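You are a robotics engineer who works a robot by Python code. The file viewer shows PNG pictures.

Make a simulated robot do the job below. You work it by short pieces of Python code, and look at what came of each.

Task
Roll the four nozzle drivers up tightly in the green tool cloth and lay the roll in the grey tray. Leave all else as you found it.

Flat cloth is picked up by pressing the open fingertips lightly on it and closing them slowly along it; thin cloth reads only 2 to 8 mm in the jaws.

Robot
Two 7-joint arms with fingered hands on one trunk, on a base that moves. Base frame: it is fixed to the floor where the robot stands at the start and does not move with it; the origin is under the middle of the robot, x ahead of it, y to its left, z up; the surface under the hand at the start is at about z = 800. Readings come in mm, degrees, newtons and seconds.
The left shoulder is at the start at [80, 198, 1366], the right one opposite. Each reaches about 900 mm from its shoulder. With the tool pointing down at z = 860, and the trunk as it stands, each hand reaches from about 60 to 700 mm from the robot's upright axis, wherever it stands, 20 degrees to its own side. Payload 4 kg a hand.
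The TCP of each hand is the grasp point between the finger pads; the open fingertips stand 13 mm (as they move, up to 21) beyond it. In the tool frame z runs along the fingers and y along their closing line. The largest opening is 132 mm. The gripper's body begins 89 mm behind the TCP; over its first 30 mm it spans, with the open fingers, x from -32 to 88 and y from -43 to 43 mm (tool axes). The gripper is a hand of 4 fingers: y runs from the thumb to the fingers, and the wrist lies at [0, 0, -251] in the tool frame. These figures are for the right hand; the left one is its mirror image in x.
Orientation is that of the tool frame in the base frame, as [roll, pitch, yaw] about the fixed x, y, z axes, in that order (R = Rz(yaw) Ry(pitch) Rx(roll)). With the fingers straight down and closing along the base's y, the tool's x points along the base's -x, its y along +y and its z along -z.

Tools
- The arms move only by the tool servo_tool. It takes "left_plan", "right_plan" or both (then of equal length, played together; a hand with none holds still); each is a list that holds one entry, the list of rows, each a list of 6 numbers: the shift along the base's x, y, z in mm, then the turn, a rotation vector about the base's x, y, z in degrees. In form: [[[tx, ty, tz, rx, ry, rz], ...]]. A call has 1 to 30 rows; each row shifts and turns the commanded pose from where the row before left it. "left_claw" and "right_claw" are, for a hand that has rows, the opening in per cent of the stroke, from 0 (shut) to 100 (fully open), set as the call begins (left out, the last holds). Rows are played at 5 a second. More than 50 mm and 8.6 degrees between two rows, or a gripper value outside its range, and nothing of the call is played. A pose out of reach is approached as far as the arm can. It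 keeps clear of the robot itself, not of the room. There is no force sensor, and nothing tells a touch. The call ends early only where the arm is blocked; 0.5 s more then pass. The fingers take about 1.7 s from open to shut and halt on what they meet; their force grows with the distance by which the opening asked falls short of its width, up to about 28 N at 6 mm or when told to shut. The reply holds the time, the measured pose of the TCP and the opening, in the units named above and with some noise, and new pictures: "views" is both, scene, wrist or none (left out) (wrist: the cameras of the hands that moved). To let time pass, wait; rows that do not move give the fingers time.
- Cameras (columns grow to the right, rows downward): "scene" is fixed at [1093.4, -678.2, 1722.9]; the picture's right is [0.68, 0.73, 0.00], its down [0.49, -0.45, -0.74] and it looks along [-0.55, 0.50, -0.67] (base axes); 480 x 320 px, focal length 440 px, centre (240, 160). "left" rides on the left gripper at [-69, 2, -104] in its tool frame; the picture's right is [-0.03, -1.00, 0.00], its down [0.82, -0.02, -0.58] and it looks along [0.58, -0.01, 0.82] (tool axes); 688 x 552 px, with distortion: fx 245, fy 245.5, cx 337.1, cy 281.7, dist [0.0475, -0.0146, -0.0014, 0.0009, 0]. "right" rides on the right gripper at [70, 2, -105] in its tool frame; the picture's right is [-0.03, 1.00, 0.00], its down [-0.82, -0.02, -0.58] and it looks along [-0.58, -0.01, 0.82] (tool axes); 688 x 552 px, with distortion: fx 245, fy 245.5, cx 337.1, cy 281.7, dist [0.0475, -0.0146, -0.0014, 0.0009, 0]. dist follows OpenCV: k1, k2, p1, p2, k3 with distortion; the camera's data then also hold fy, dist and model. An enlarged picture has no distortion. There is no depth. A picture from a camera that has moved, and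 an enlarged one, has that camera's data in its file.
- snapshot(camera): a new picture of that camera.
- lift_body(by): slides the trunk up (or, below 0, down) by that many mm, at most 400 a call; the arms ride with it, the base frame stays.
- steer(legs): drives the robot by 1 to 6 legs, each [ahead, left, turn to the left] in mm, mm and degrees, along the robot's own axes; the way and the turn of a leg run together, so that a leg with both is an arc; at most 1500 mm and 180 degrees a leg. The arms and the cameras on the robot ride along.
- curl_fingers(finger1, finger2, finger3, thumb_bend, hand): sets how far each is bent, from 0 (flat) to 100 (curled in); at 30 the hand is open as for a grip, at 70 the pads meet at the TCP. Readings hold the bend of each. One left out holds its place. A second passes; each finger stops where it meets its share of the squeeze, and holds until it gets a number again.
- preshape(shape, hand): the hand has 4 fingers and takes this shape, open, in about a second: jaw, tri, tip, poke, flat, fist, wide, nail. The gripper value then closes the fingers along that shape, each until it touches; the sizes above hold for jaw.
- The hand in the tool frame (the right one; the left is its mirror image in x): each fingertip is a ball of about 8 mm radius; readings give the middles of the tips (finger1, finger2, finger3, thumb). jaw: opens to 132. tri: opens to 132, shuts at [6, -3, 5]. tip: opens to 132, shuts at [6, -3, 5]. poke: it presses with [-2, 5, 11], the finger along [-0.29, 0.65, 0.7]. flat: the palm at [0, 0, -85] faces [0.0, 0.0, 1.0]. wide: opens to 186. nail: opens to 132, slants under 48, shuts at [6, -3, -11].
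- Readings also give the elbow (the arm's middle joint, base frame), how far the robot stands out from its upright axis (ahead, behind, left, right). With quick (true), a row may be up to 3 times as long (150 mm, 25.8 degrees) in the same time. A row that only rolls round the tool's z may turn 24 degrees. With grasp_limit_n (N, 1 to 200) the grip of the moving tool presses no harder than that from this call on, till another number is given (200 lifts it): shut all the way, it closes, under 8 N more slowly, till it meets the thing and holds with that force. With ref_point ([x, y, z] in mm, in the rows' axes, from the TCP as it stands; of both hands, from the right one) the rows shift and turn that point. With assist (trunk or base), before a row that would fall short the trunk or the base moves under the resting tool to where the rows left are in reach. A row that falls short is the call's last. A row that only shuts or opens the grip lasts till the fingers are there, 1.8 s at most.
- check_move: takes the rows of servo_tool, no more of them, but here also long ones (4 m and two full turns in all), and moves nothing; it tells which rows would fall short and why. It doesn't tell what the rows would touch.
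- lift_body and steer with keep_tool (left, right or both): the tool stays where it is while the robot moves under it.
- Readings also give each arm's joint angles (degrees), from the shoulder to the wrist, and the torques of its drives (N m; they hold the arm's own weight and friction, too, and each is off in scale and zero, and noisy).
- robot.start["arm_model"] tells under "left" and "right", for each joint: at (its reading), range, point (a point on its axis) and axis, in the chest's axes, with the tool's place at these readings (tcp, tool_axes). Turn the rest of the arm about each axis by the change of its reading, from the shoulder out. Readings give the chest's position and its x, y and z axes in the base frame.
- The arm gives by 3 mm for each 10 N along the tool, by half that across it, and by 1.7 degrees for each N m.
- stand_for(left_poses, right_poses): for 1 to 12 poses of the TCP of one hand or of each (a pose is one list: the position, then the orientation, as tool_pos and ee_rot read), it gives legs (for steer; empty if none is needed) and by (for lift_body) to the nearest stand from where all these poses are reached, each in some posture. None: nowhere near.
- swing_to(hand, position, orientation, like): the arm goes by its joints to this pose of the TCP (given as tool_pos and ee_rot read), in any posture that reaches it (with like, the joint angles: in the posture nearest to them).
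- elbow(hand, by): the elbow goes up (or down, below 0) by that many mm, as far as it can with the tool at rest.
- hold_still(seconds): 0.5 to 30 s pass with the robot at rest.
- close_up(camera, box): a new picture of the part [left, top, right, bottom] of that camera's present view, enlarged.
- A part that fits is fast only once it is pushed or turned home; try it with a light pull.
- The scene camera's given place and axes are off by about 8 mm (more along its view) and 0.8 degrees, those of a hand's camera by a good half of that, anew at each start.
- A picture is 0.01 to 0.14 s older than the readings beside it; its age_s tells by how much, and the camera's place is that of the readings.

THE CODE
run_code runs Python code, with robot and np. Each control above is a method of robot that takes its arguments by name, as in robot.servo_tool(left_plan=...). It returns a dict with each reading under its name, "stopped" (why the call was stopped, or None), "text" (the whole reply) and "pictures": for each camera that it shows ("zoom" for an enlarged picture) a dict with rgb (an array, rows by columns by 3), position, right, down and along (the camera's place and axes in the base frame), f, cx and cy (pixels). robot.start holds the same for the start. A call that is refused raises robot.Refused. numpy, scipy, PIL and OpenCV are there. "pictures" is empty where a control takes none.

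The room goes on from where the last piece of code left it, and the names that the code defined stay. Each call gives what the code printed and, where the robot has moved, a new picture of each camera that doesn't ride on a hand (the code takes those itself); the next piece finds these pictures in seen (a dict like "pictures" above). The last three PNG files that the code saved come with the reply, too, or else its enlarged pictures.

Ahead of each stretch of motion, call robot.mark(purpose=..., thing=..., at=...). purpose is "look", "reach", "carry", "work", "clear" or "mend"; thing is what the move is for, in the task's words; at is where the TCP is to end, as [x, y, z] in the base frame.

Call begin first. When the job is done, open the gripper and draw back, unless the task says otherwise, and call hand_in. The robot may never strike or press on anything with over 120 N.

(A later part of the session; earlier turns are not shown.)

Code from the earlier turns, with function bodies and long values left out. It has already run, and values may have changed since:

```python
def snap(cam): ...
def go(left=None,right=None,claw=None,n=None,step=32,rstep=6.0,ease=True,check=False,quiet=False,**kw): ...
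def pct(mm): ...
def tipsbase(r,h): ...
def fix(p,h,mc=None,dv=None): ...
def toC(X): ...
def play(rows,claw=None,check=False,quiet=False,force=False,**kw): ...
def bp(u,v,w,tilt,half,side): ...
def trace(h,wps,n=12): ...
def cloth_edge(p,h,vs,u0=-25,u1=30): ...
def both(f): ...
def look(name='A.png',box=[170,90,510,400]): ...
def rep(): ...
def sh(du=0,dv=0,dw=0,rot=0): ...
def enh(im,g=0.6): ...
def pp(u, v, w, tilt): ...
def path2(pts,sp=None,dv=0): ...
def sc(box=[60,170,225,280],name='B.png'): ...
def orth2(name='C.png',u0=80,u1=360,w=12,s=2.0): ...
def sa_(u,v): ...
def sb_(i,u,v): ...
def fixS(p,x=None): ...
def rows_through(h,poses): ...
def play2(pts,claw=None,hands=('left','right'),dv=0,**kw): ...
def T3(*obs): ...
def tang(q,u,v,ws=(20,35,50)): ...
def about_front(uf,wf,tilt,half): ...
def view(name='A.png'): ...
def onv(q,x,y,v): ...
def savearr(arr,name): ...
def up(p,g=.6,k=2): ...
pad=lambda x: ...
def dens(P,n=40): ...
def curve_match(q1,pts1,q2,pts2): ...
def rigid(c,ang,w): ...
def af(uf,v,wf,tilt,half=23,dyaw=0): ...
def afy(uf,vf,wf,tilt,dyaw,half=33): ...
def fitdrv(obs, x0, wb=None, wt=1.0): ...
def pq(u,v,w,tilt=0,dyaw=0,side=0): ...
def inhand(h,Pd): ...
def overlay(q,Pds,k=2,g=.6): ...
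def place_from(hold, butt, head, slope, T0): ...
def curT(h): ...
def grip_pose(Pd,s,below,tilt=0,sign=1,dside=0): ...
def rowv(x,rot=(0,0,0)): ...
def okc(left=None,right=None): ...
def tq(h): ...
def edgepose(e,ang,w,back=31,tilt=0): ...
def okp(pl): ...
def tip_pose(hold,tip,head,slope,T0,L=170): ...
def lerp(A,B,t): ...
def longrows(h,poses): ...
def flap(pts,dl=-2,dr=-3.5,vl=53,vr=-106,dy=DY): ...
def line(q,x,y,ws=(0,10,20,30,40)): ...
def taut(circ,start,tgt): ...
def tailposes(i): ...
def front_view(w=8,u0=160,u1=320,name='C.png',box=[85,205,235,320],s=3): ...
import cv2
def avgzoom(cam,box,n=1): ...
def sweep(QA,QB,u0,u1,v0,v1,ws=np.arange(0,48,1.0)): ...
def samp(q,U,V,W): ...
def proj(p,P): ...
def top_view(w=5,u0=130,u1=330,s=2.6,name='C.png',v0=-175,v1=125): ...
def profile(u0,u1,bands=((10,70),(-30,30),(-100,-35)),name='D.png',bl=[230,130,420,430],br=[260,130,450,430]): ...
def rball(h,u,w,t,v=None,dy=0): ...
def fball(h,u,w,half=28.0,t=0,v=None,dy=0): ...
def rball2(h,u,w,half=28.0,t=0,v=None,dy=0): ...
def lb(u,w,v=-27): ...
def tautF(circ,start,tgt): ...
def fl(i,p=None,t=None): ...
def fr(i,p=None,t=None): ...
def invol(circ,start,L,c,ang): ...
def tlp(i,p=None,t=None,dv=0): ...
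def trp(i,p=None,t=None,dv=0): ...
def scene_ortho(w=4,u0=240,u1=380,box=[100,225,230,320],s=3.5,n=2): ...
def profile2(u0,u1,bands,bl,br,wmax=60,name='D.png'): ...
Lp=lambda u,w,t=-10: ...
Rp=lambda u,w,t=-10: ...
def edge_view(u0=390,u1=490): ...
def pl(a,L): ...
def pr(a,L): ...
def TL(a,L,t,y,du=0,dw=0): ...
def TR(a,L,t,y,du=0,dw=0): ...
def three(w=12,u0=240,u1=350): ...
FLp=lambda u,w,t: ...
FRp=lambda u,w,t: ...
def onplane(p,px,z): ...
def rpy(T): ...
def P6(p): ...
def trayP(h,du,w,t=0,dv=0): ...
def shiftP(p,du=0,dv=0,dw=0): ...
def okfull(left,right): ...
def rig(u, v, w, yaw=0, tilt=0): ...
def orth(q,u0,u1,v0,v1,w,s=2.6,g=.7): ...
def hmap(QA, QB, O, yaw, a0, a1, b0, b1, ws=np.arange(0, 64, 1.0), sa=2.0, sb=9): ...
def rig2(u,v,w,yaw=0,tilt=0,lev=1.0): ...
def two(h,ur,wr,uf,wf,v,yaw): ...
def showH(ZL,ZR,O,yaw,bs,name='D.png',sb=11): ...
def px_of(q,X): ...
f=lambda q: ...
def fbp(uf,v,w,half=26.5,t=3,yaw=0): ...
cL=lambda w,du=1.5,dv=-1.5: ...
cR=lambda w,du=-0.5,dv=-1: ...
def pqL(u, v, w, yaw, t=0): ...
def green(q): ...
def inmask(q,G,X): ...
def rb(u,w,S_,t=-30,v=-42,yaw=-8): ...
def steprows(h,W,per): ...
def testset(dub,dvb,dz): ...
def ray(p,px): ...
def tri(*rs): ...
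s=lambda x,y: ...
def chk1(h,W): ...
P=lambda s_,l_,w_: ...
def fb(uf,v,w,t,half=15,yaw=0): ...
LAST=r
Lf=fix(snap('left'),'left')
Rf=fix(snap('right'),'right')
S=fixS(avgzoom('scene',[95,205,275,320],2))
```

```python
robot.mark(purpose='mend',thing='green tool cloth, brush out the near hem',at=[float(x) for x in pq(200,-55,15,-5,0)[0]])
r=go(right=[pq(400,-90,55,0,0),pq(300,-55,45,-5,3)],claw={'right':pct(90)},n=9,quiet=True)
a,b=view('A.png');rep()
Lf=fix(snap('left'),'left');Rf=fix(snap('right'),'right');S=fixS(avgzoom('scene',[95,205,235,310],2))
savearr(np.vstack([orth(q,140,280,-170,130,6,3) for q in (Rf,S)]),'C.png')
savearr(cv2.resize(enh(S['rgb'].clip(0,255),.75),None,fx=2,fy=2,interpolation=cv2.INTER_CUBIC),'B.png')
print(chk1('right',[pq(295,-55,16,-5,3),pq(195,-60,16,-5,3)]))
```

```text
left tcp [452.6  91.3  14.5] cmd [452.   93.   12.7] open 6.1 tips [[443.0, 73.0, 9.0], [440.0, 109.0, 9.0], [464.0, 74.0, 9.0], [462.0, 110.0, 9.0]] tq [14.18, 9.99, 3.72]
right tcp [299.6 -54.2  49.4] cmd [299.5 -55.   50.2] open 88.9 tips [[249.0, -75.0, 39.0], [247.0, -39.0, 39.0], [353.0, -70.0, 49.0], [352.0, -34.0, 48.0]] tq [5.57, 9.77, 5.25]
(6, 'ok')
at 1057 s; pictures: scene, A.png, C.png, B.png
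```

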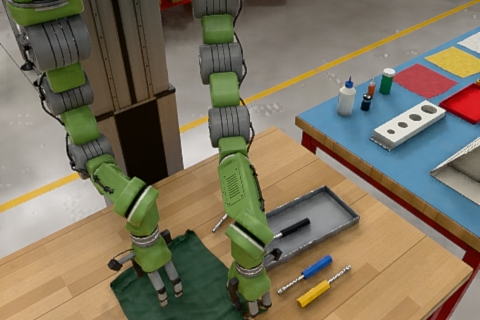

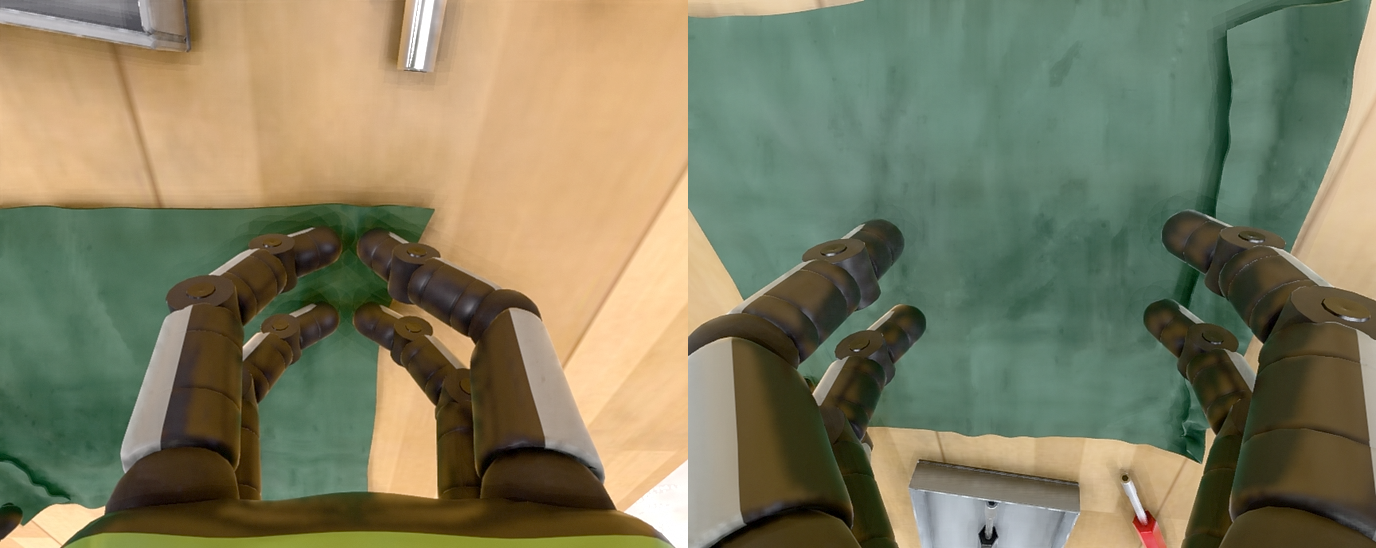

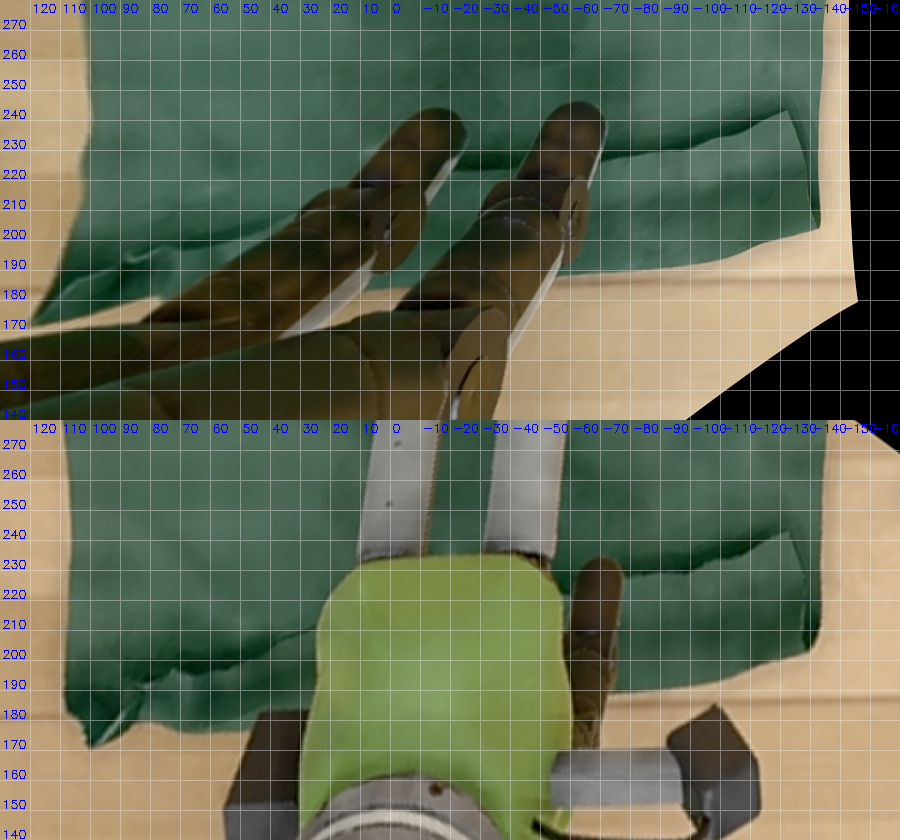

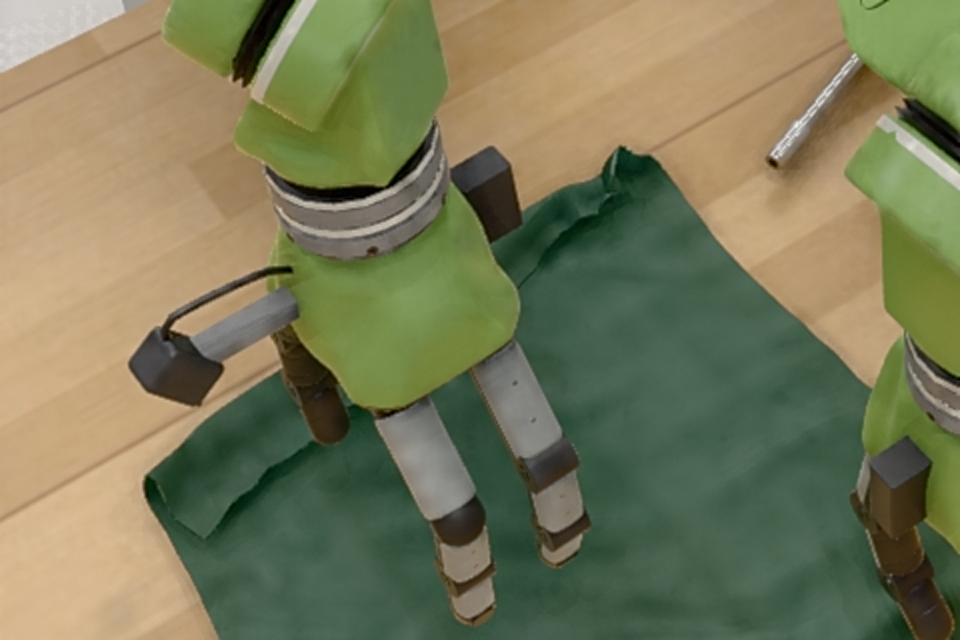

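```python
r=play({'right':steprows('right',[pq(299,-66,17.3,-5,5),pq(240,-71,17.3,-5,5),pq(200,-73,16.8,-5,5)],[3,5,4])},quiet=True)
a,b=view('A.png');rep()
S=fixS(avgzoom('scene',[85,205,235,310],2))
savearr(cv2.resize(enh(S['rgb'].clip(0,255),.75),None,fx=2,fy=2,interpolation=cv2.INTER_CUBIC),'B.png')
print(LAST['right_elbow'],LAST['right_joint angles'])
```

```text
left tcp [452.4  91.4  14.7] cmd [452.   93.   12.7] open 6.1 tips [[442.0, 73.0, 9.0], [440.0, 110.0, 9.0], [464.0, 75.0, 9.0], [462.0, 110.0, 9.0]] tq [14.75, 10.24, 3.7]
right tcp [200.7 -73.3  21.5] cmd [199.5 -73.   22. ] open 88.9 tips [[151.0, -95.0, 11.0], [147.0, -59.0, 12.0], [255.0, -87.0, 21.0], [253.0, -51.0, 21.0]] tq [0.97, 7.27, 5.0]
[128.0, -363.7, 1018.9] [9.0, -38.1, 30.1, 115.2, 135.5, 128.2, -58.3]
at 1060 s; pictures: scene, A.png, B.png
```

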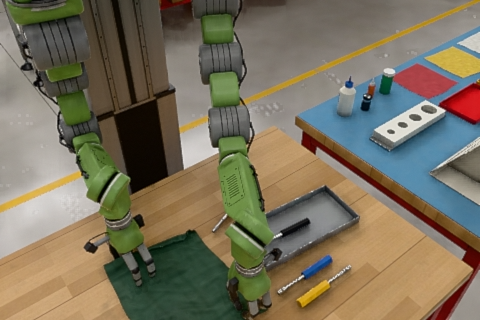

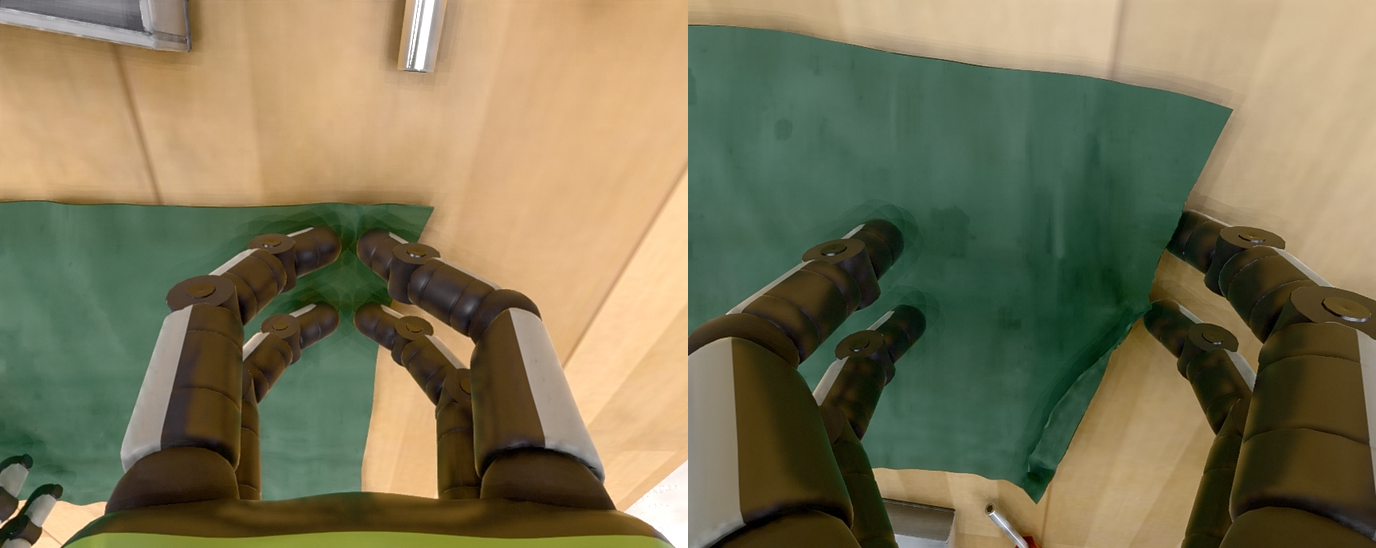

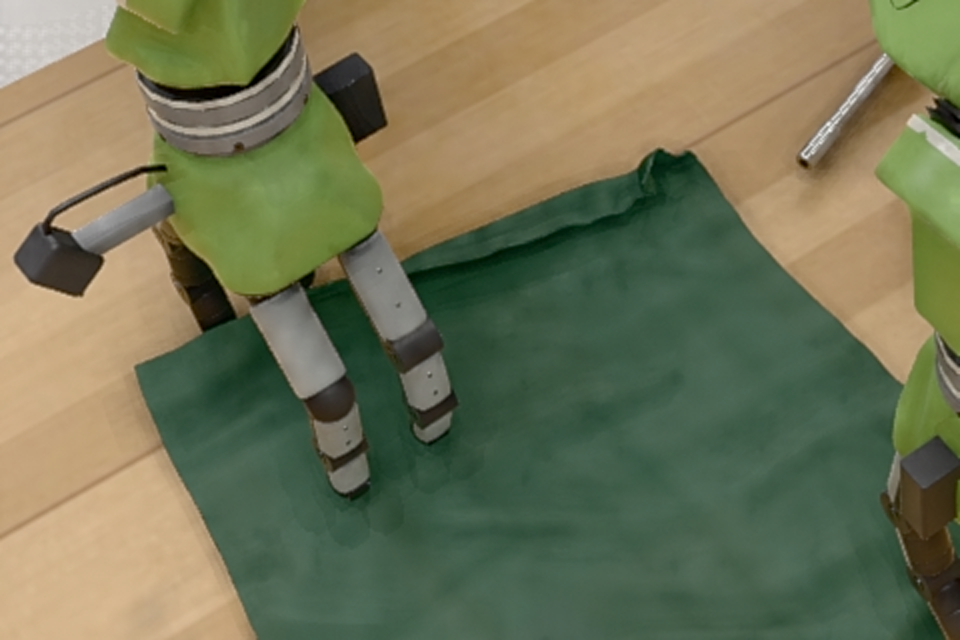

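```python
r=play({'right':steprows('right',[pq(194,-73,17,-5,5),pq(196,-73,45,-4,4),pq(262,-85,40,0,3),pq(266,-85,8,0,3)],[1,2,4,4]),
        'left':steprows('left',[pq(450,92,40,0,2),pq(270,72,45,-5,3),pq(266,70,30,-5,3)],[2,7,2])},claw={'left':pct(90)},quiet=True)
rep()
Lf=fix(snap('left'),'left');S=fixS(avgzoom('scene',[95,205,235,310],2))
savearr(np.vstack([orth(q,130,260,-170,130,5,3) for q in (Lf,S)]),'C.png')
a,b=view('A.png')
print(chk1('left',[pq(266,70,16.5,-5,3),pq(185,68,16,-5,3)]))
```

```text
left tcp [264.9  69.1  35. ] cmd [265.5  70.   35.2] open 88.2 tips [[213.0, 50.0, 26.0], [211.0, 85.0, 24.0], [319.0, 54.0, 34.0], [316.0, 91.0, 35.0]] tq [10.31, 11.21, 5.83]
right tcp [269.  -83.3  14. ] cmd [266.  -85.   13.2] open 88.9 tips [[215.0, -68.0, 9.0], [217.0, -105.0, 9.0], [322.0, -99.0, 9.0], [322.0, -63.0, 9.0]] tq [4.72, 8.23, 4.35]
(5, 'ok')
at 1063 s; pictures: scene, C.png, A.png
```

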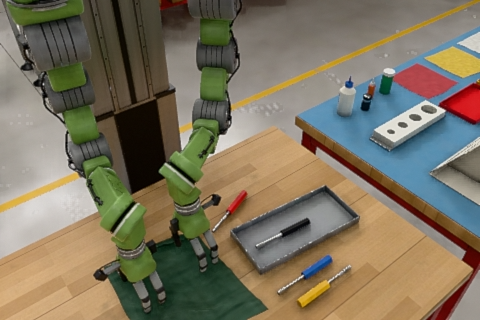

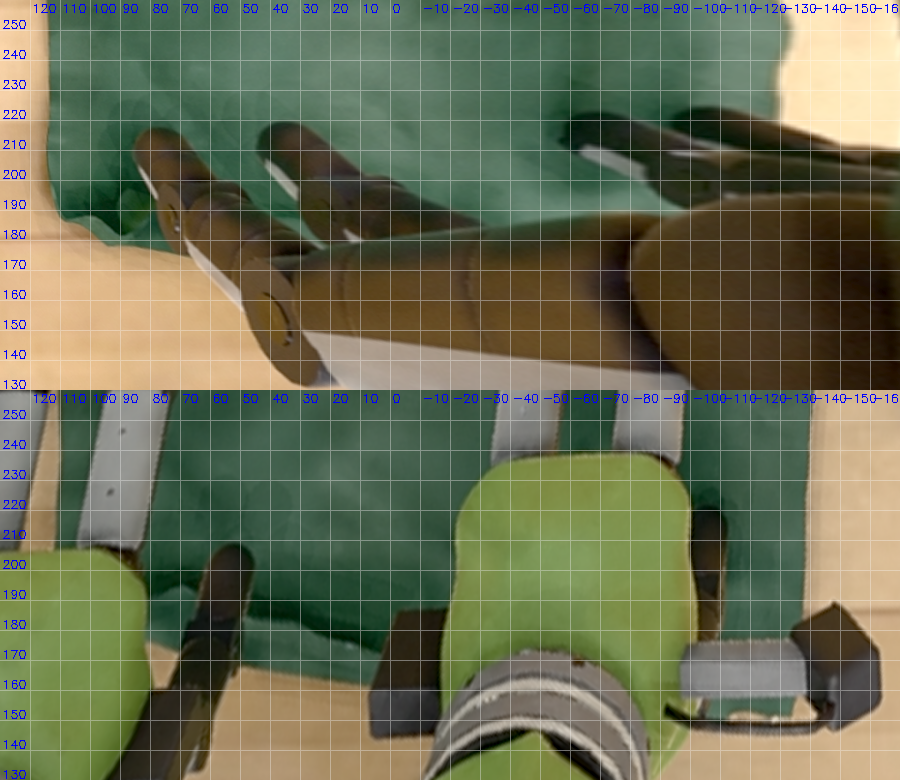

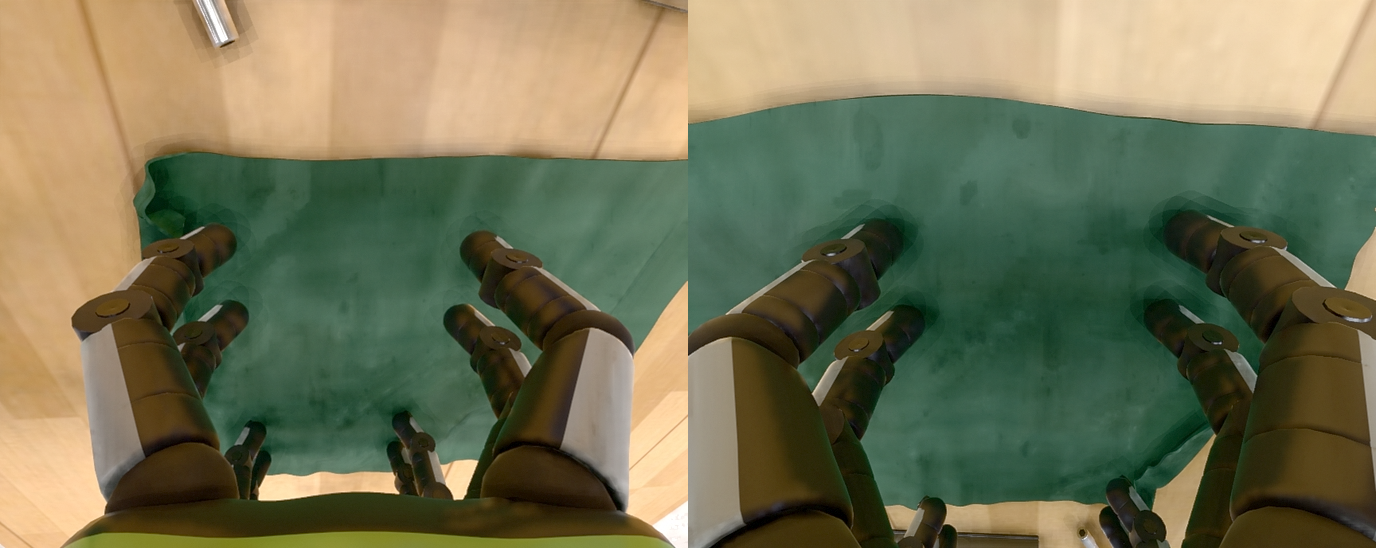

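```python
r=play({'left':steprows('left',[pq(266,74,16.3,-5,3),pq(215,77,16.0,-5,3),pq(184,78,15.3,-5,3),pq(186,78,40,-5,3)],[2,4,3,2])},quiet=True)
a,b=view('A.png');rep()
Lf=fix(snap('left'),'left');S=fixS(avgzoom('scene',[95,205,235,310],2))
savearr(np.vstack([orth(q,120,260,-170,130,2,3) for q in (Lf,S)]),'C.png')
```

```text
left tcp [187.8  77.   43.2] cmd [185.5  78.   45.2] open 88.2 tips [[136.0, 57.0, 34.0], [136.0, 93.0, 32.0], [242.0, 62.0, 42.0], [239.0, 98.0, 43.0]] tq [7.1, 10.82, 5.18]
right tcp [269.1 -83.1  14. ] cmd [266.  -85.   13.2] open 90.2 tips [[217.0, -105.0, 9.0], [215.0, -68.0, 9.0], [323.0, -99.0, 9.0], [322.0, -63.0, 9.0]] tq [3.91, 8.48, 4.83]
at 1066 s; pictures: scene, A.png, C.png
```

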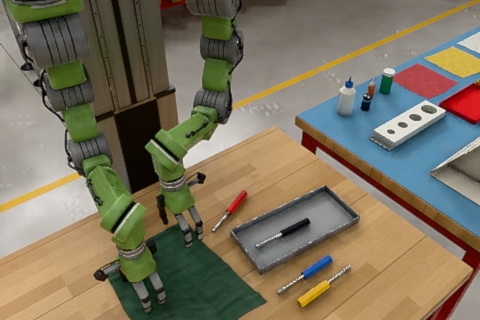

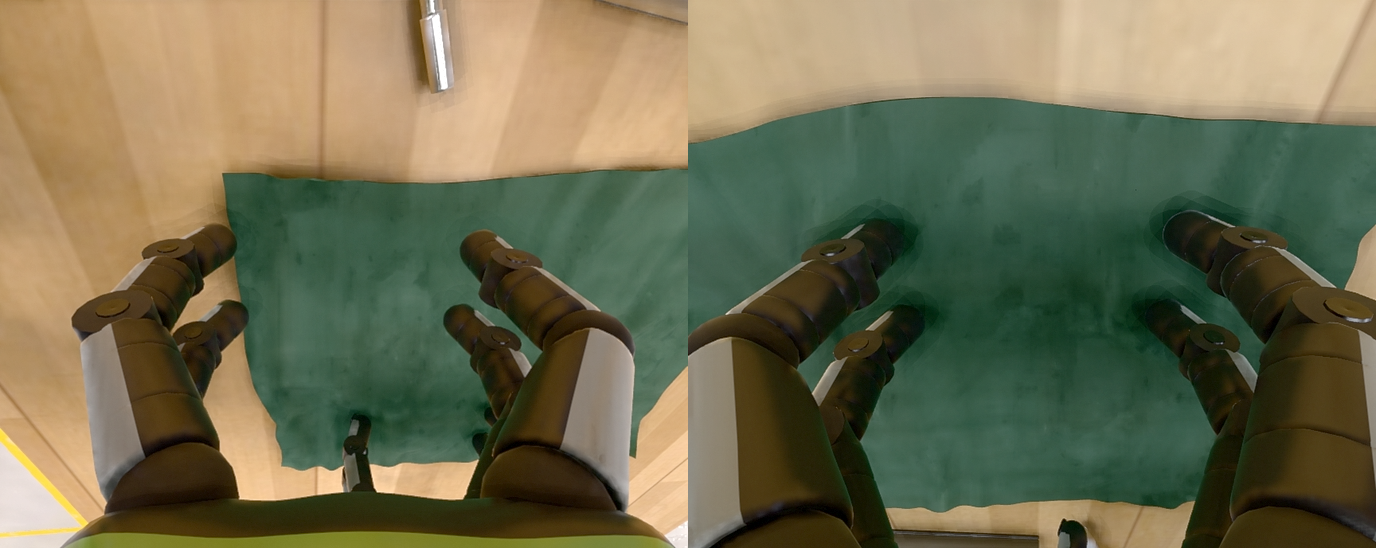

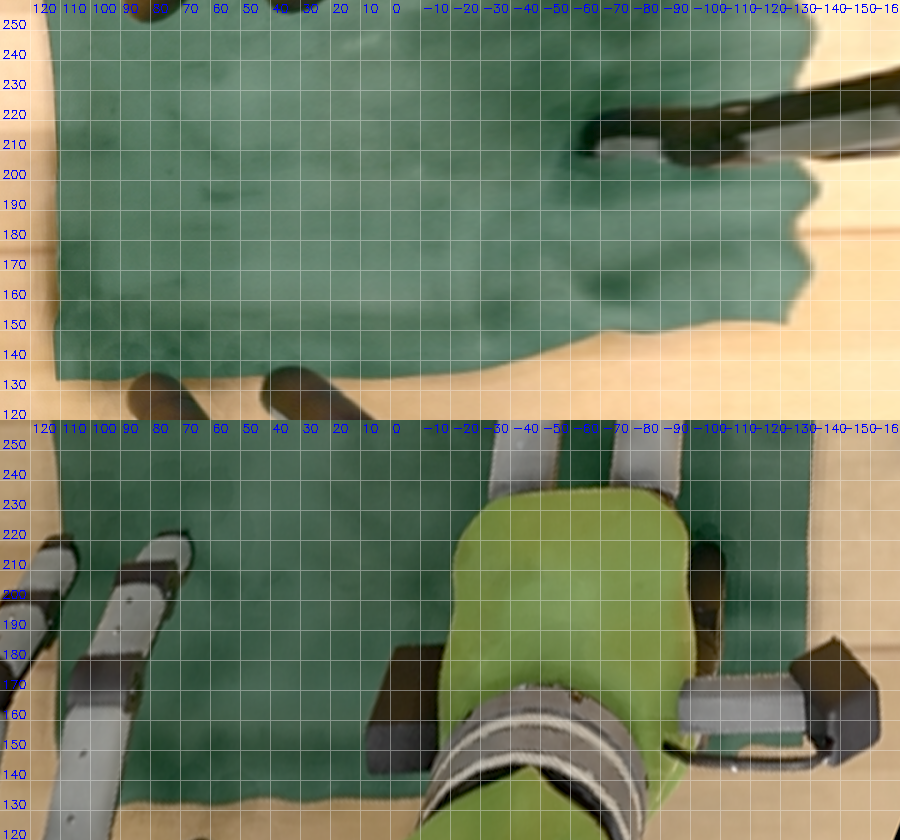

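```python
gb=pq(470,282,8.3,0,0)
robot.mark(purpose='reach',thing='blue nozzle driver',at=[float(x) for x in gb[0]])
r=go(left=[pq(230,110,85,-2,2),pq(380,220,85,0,0),pq(470,285,55,0,0)],right=[pq(268,-88,50,0,3),pq(290,-125,135,0,3)],claw={'left':pct(29),'right':pct(60)},n=14,quiet=True)
a,b=view('A.png');rep()
Lf=fix(snap('left'),'left');Rf=fix(snap('right'),'right');S=fixS(avgzoom('scene',[95,205,275,320],3))
savearr(np.hstack([orth(q,110,510,-170,160,1.5,2.2) for q in (Rf,S)]),'C.png')
savearr(orth(Lf,430,560,140,380,10,3.5),'B.png')
```

```text
left tcp [473.4 286.3  60.1] cmd [470.  285.   60.2] open 29.1 tips [[451.0, 268.0, 55.0], [452.0, 304.0, 55.0], [496.0, 268.0, 55.0], [496.0, 304.0, 55.0]] tq [14.89, 12.93, 5.7]
right tcp [ 290.6 -124.4  140.6] cmd [ 290.  -125.   140.2] open 59.1 tips [[254.0, -144.0, 135.0], [251.0, -108.0, 135.0], [329.0, -141.0, 135.0], [327.0, -105.0, 135.0]] tq [5.6, 11.48, 5.4]
at 1069 s; pictures: scene, A.png, C.png, B.png
```

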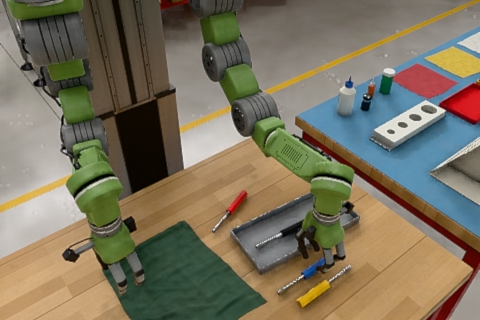

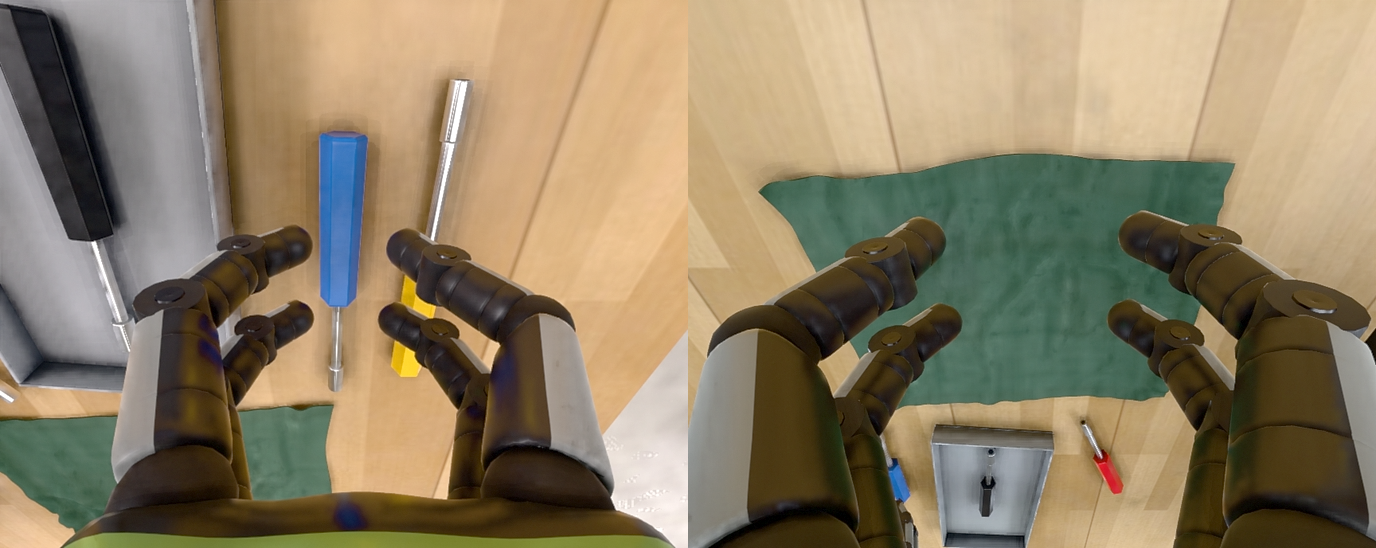

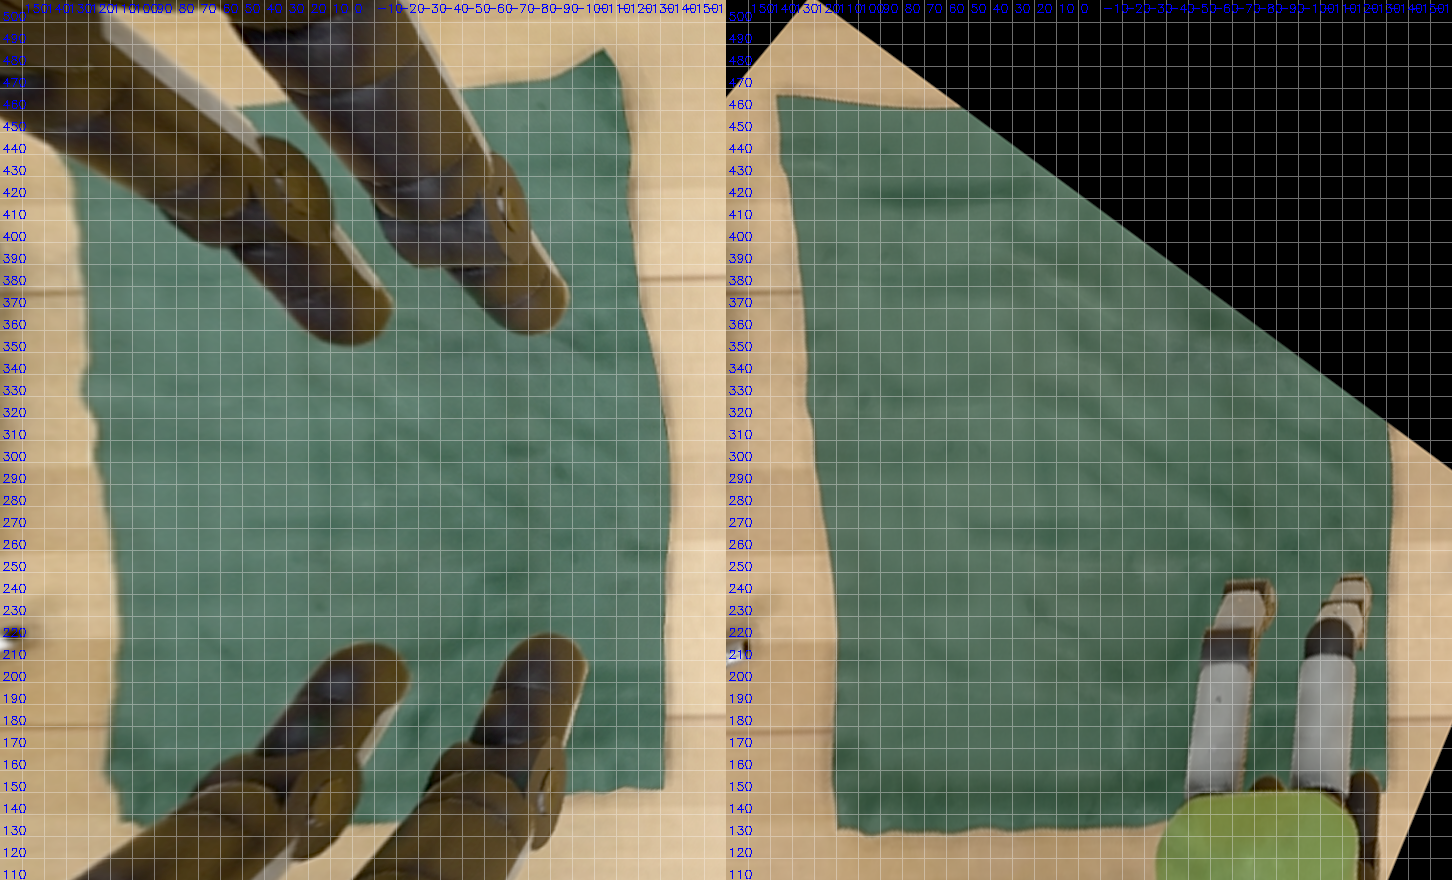

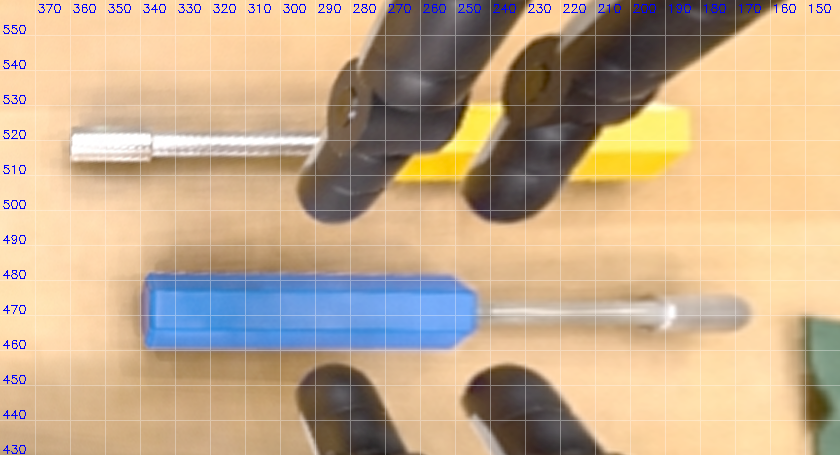

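```python
def balls(h):
    t=toC(tipsbase(LAST,h));return t
def gaps(h):
    t=np.array(LAST[h+'_fingertips']);a=t[t[:,0]>0];b=t[t[:,0]<0]
    return [round(float(np.linalg.norm(x[0]-x[1])-16),1) for x in (a,b)]
def mid(h): return np.round(balls(h).mean(0),1)
r=go(left=[pq(468,281,28,0,0),pq(468,281,9.0,0,0)],n=5,quiet=True)
print(mid('left'))
r=play({'left':[sh()]*4},claw={'left':pct(12)},quiet=True,grasp_limit_n=15)
print(mid('left'),gaps('left'))
r=go(left=[pq(467,279,40,0,0)],n=4,quiet=True)
a,b=view('A.png');rep();print(gaps('left'))
```

```text
[468.5 281.4   9.4]
[469.3 281.8   9.6] [15.3, 15.7]
left tcp [468.7 278.4  42.7] cmd [467.  279.   45.2] open 19.3 tips [[453.0, 260.0, 38.0], [453.0, 297.0, 37.0], [484.0, 261.0, 39.0], [484.0, 296.0, 37.0]] tq [15.68, 12.58, 5.58]
right tcp [ 290.8 -124.3  140.5] cmd [ 290.  -125.   140.2] open 59.1 tips [[254.0, -144.0, 135.0], [251.0, -108.0, 135.0], [329.0, -141.0, 135.0], [327.0, -105.0, 135.0]] tq [6.09, 11.56, 5.07]
[15.3, 15.4]
at 1073 s; pictures: scene, A.png
```

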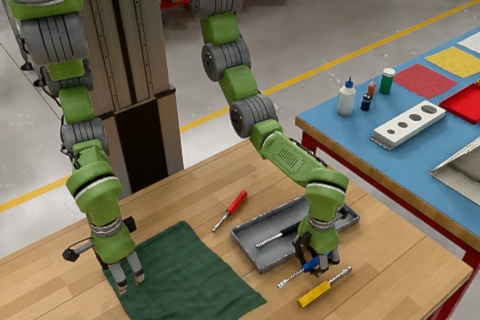

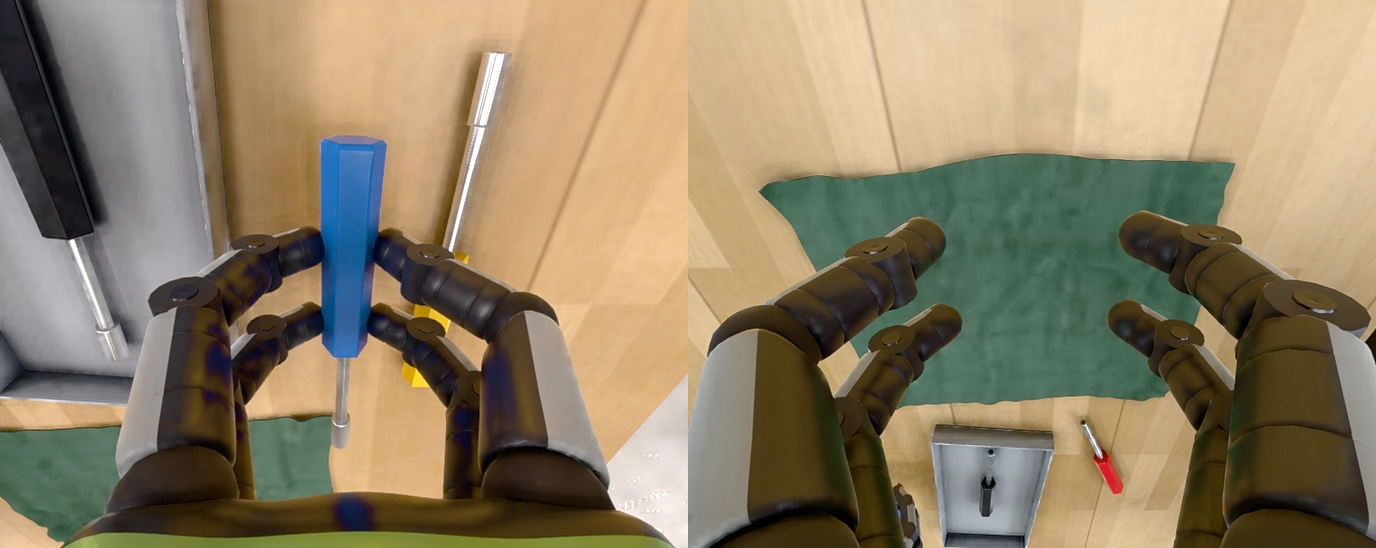

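```python
pb=pq(255.5,26,11.0,0,4)
robot.mark(purpose='carry',thing='blue nozzle driver',at=[float(x) for x in pb[0]])
r=go(left=[pq(440,170,48,0,1),pq(330,65,45,0,3),pq(258,27,30,0,4),pb],right=[pq(290,-135,135,0,3)],n=15,quiet=True)
print(mid('left'),gaps('left'))
a,b=view('A.png');rep()
```

```text
[257.6  23.7  10. ] [15.0, 15.4]
left tcp [257.8  24.1  14.5] cmd [255.5  26.   16.2] open 19.3 tips [[243.0, 5.0, 10.0], [241.0, 41.0, 11.0], [274.0, 7.0, 10.0], [272.0, 42.0, 9.0]] tq [11.21, 12.14, 5.85]
right tcp [ 290.1 -134.4  141.8] cmd [ 290.  -135.   140.2] open 59.1 tips [[253.0, -154.0, 136.0], [251.0, -118.0, 136.0], [329.0, -151.0, 136.0], [326.0, -115.0, 137.0]] tq [5.17, 12.07, 5.08]
at 1077 s; pictures: scene, A.png
```

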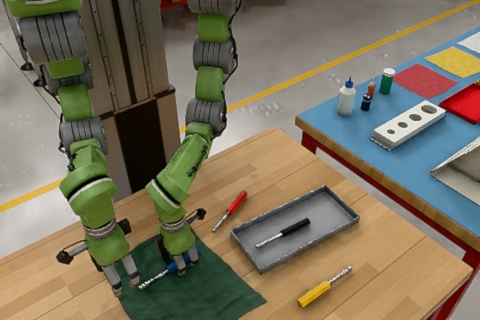

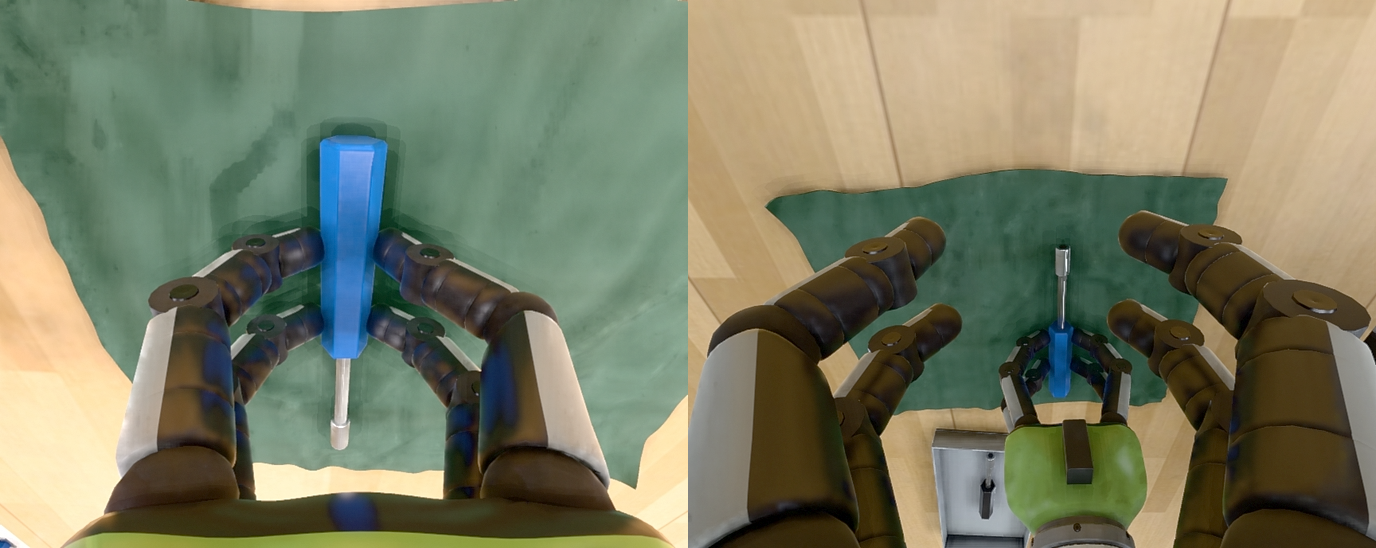

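```python
r=play({'left':[sh(0,0,1.5)]+[sh()]*4},claw={'left':pct(35)},quiet=True)
print(gaps('left'))
assert min(gaps('left'))>27
gy=pq(517,250,9,0,0)
robot.mark(purpose='reach',thing='yellow nozzle driver',at=[float(x) for x in gy[0]])
r=go(left=[pq(257,28,48,0,4),pq(400,140,70,0,2),pq(516,249,42,0,0)],claw={'left':pct(30)},n=14,quiet=True)
a,b=view('A.png');rep()
Lf=fix(snap('left'),'left');Rf=fix(snap('right'),'right');S=fixS(avgzoom('scene',[115,235,225,310],3))
savearr(np.vstack([orth(q,220,320,-145,135,11,3.2) for q in (Rf,S)]+[orth(Lf,480,560,120,400,10,3.2)]),'C.png')
```

```text
[35.9, 35.6]
left tcp [515.9 249.2  48.1] cmd [516.  249.   47.2] open 29.3 tips [[493.0, 231.0, 43.0], [493.0, 267.0, 43.0], [539.0, 231.0, 43.0], [539.0, 268.0, 43.0]] tq [17.67, 13.04, 5.93]
right tcp [ 289.8 -133.9  142. ] cmd [ 290.  -135.   140.2] open 59.1 tips [[253.0, -153.0, 137.0], [250.0, -118.0, 136.0], [328.0, -151.0, 137.0], [326.0, -115.0, 137.0]] tq [5.69, 11.84, 4.7]
at 1081 s; pictures: scene, A.png, C.png
```

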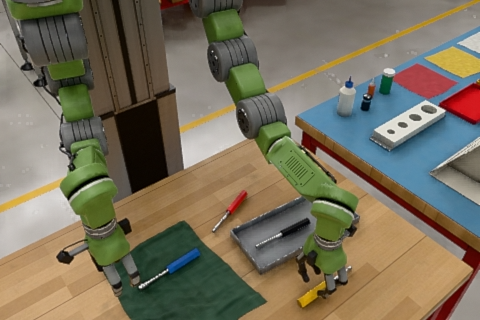

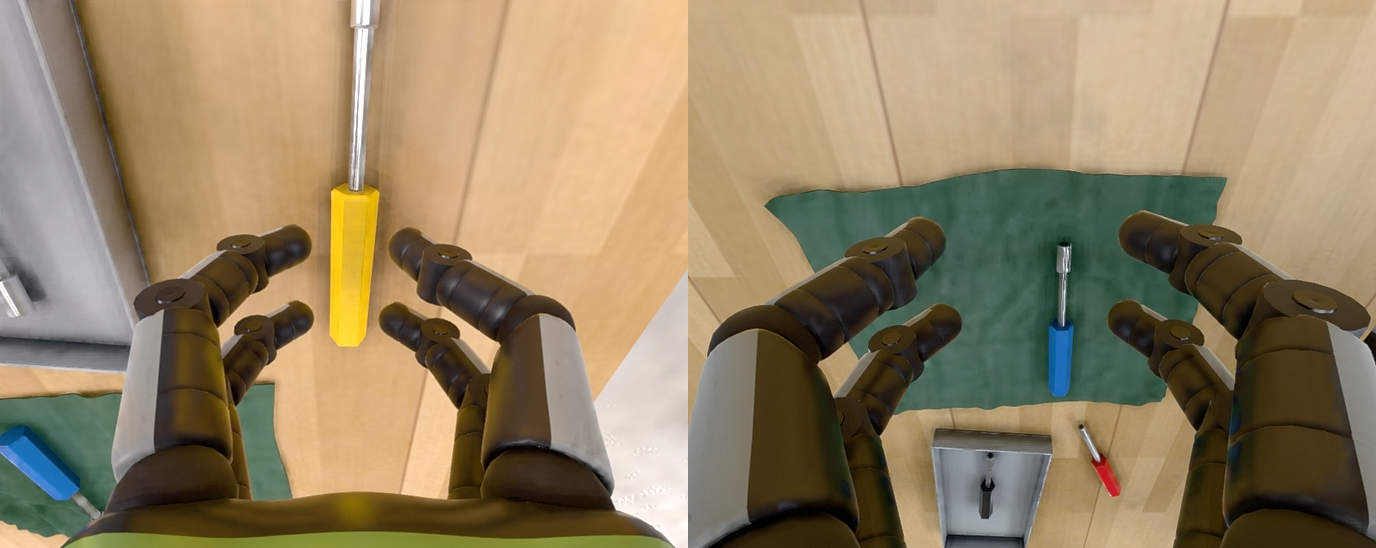

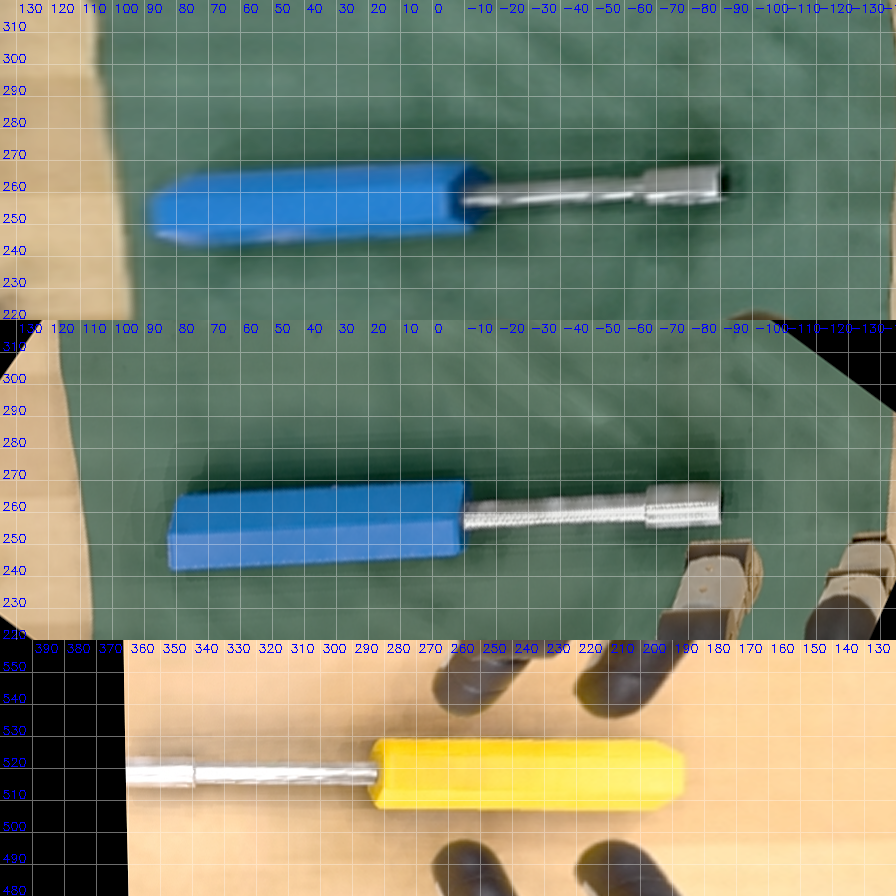

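```python
r=go(left=[pq(518,250,8.6,0,0)],n=4,quiet=True)
print(mid('left'))
r=play({'left':[sh()]*4},claw={'left':pct(12)},quiet=True,grasp_limit_n=15)
print(mid('left'),gaps('left'))
py=pq(278,-40.5,18.5,15,3.2)
robot.mark(purpose='carry',thing='yellow nozzle driver',at=[float(x) for x in py[0]])
r=go(left=[pq(515,246,42,0,0),pq(440,110,55,4,1),pq(320,-15,52,12,3),pq(278,-40.5,34,15,3.2)],right=[pq(288,-168,135,0,3)],n=18,quiet=True)
print(mid('left'),gaps('left'))
a,b=view('A.png');rep()
Rf=fix(snap('right'),'right');S=fixS(avgzoom('scene',[115,235,225,310],2))
savearr(np.vstack([orth(q,220,320,-145,135,33,3.2) for q in (Rf,S)]),'C.png')
```

```text
[519.6 248.8  10.4]
[519.7 249.2   9.7] [16.6, 16.2]
[278.6 -40.4  35. ] [15.7, 16.2]
left tcp [280.4 -40.3  38.7] cmd [279.3 -40.4  39. ] open 18.9 tips [[264.0, -59.0, 39.0], [262.0, -23.0, 39.0], [293.0, -22.0, 31.0], [295.0, -57.0, 31.0]] tq [17.19, 12.76, 5.65]
right tcp [ 286.9 -167.7  140.8] cmd [ 288.  -168.   140.2] open 59.1 tips [[250.0, -187.0, 135.0], [247.0, -152.0, 135.0], [323.0, -148.0, 136.0], [326.0, -184.0, 135.0]] tq [6.11, 12.57, 4.77]
at 1088 s; pictures: scene, A.png, C.png
```

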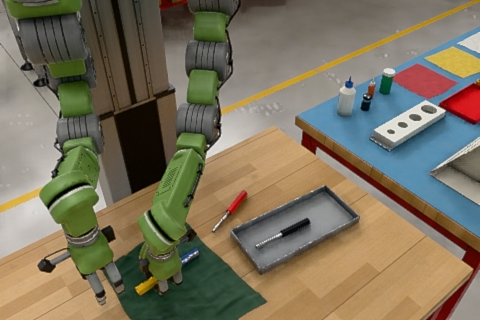

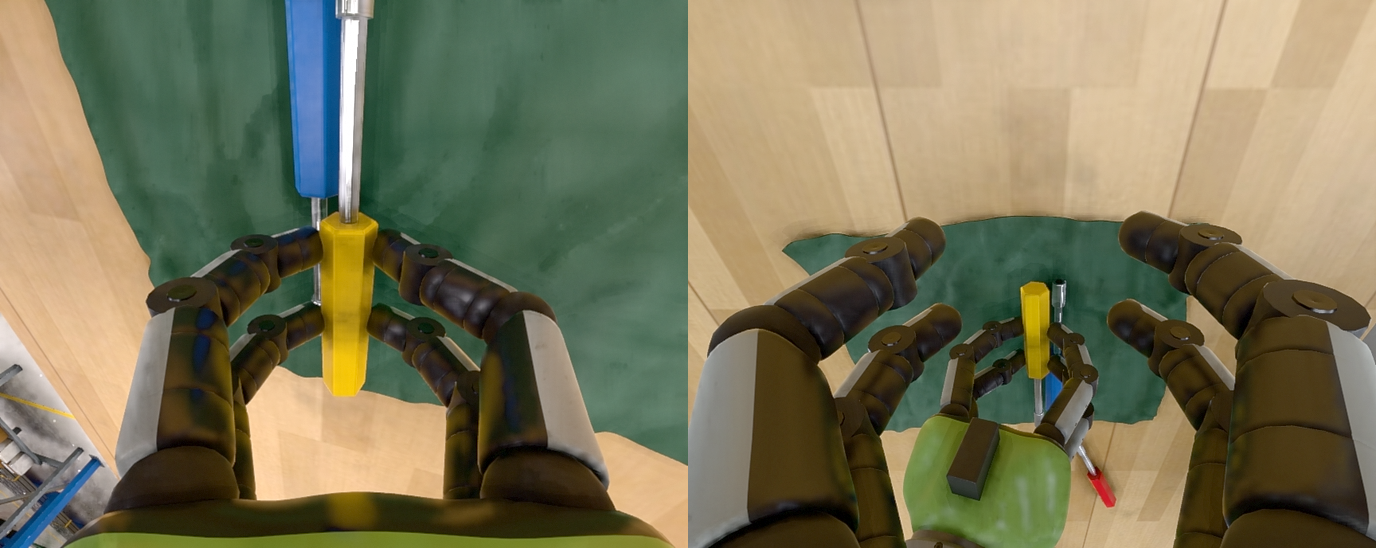

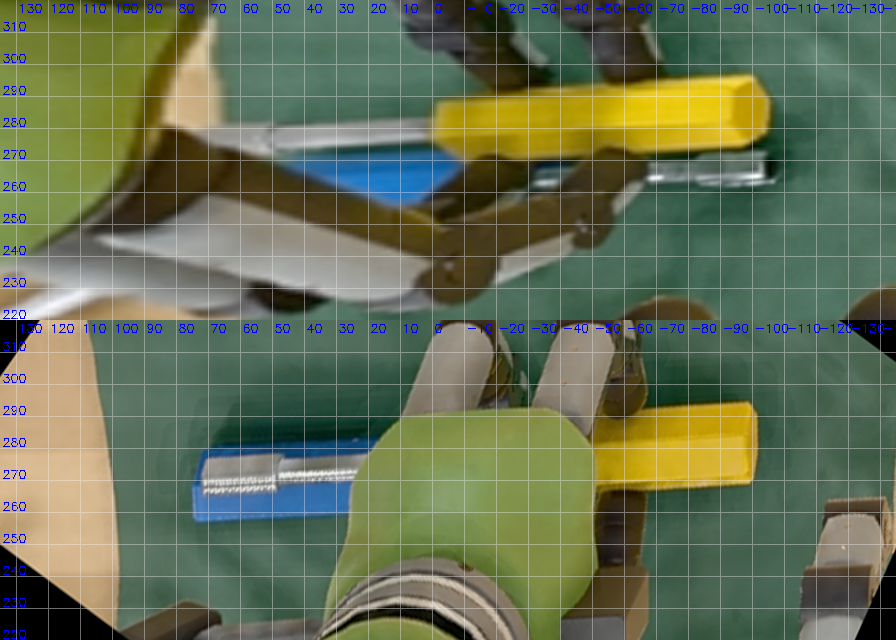

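```python
r=go(left=[pq(277.5,-43.5,17.3,15,3.2)],n=4,quiet=True)
print(mid('left'),gaps('left'))
r=play({'left':[sh()]*5},claw={'left':pct(33)},quiet=True)
print(mid('left'),gaps('left'))
a,b=view('A.png');rep()
```

```text
[278.8 -44.4  17.2] [15.7, 16.2]
[279.4 -44.5  16.2] [31.0, 32.4]
left tcp [280.8 -44.3  20.8] cmd [278.8 -43.4  22.3] open 34.2 tips [[258.0, -64.0, 22.0], [255.0, -28.0, 22.0], [303.0, -61.0, 10.0], [302.0, -26.0, 10.0]] tq [16.76, 12.29, 5.35]
right tcp [ 287.2 -167.8  140.7] cmd [ 288.  -168.   140.2] open 59.1 tips [[250.0, -187.0, 135.0], [248.0, -152.0, 135.0], [326.0, -184.0, 135.0], [325.0, -148.0, 135.0]] tq [5.9, 12.13, 4.87]
at 1092 s; pictures: scene, A.png
```

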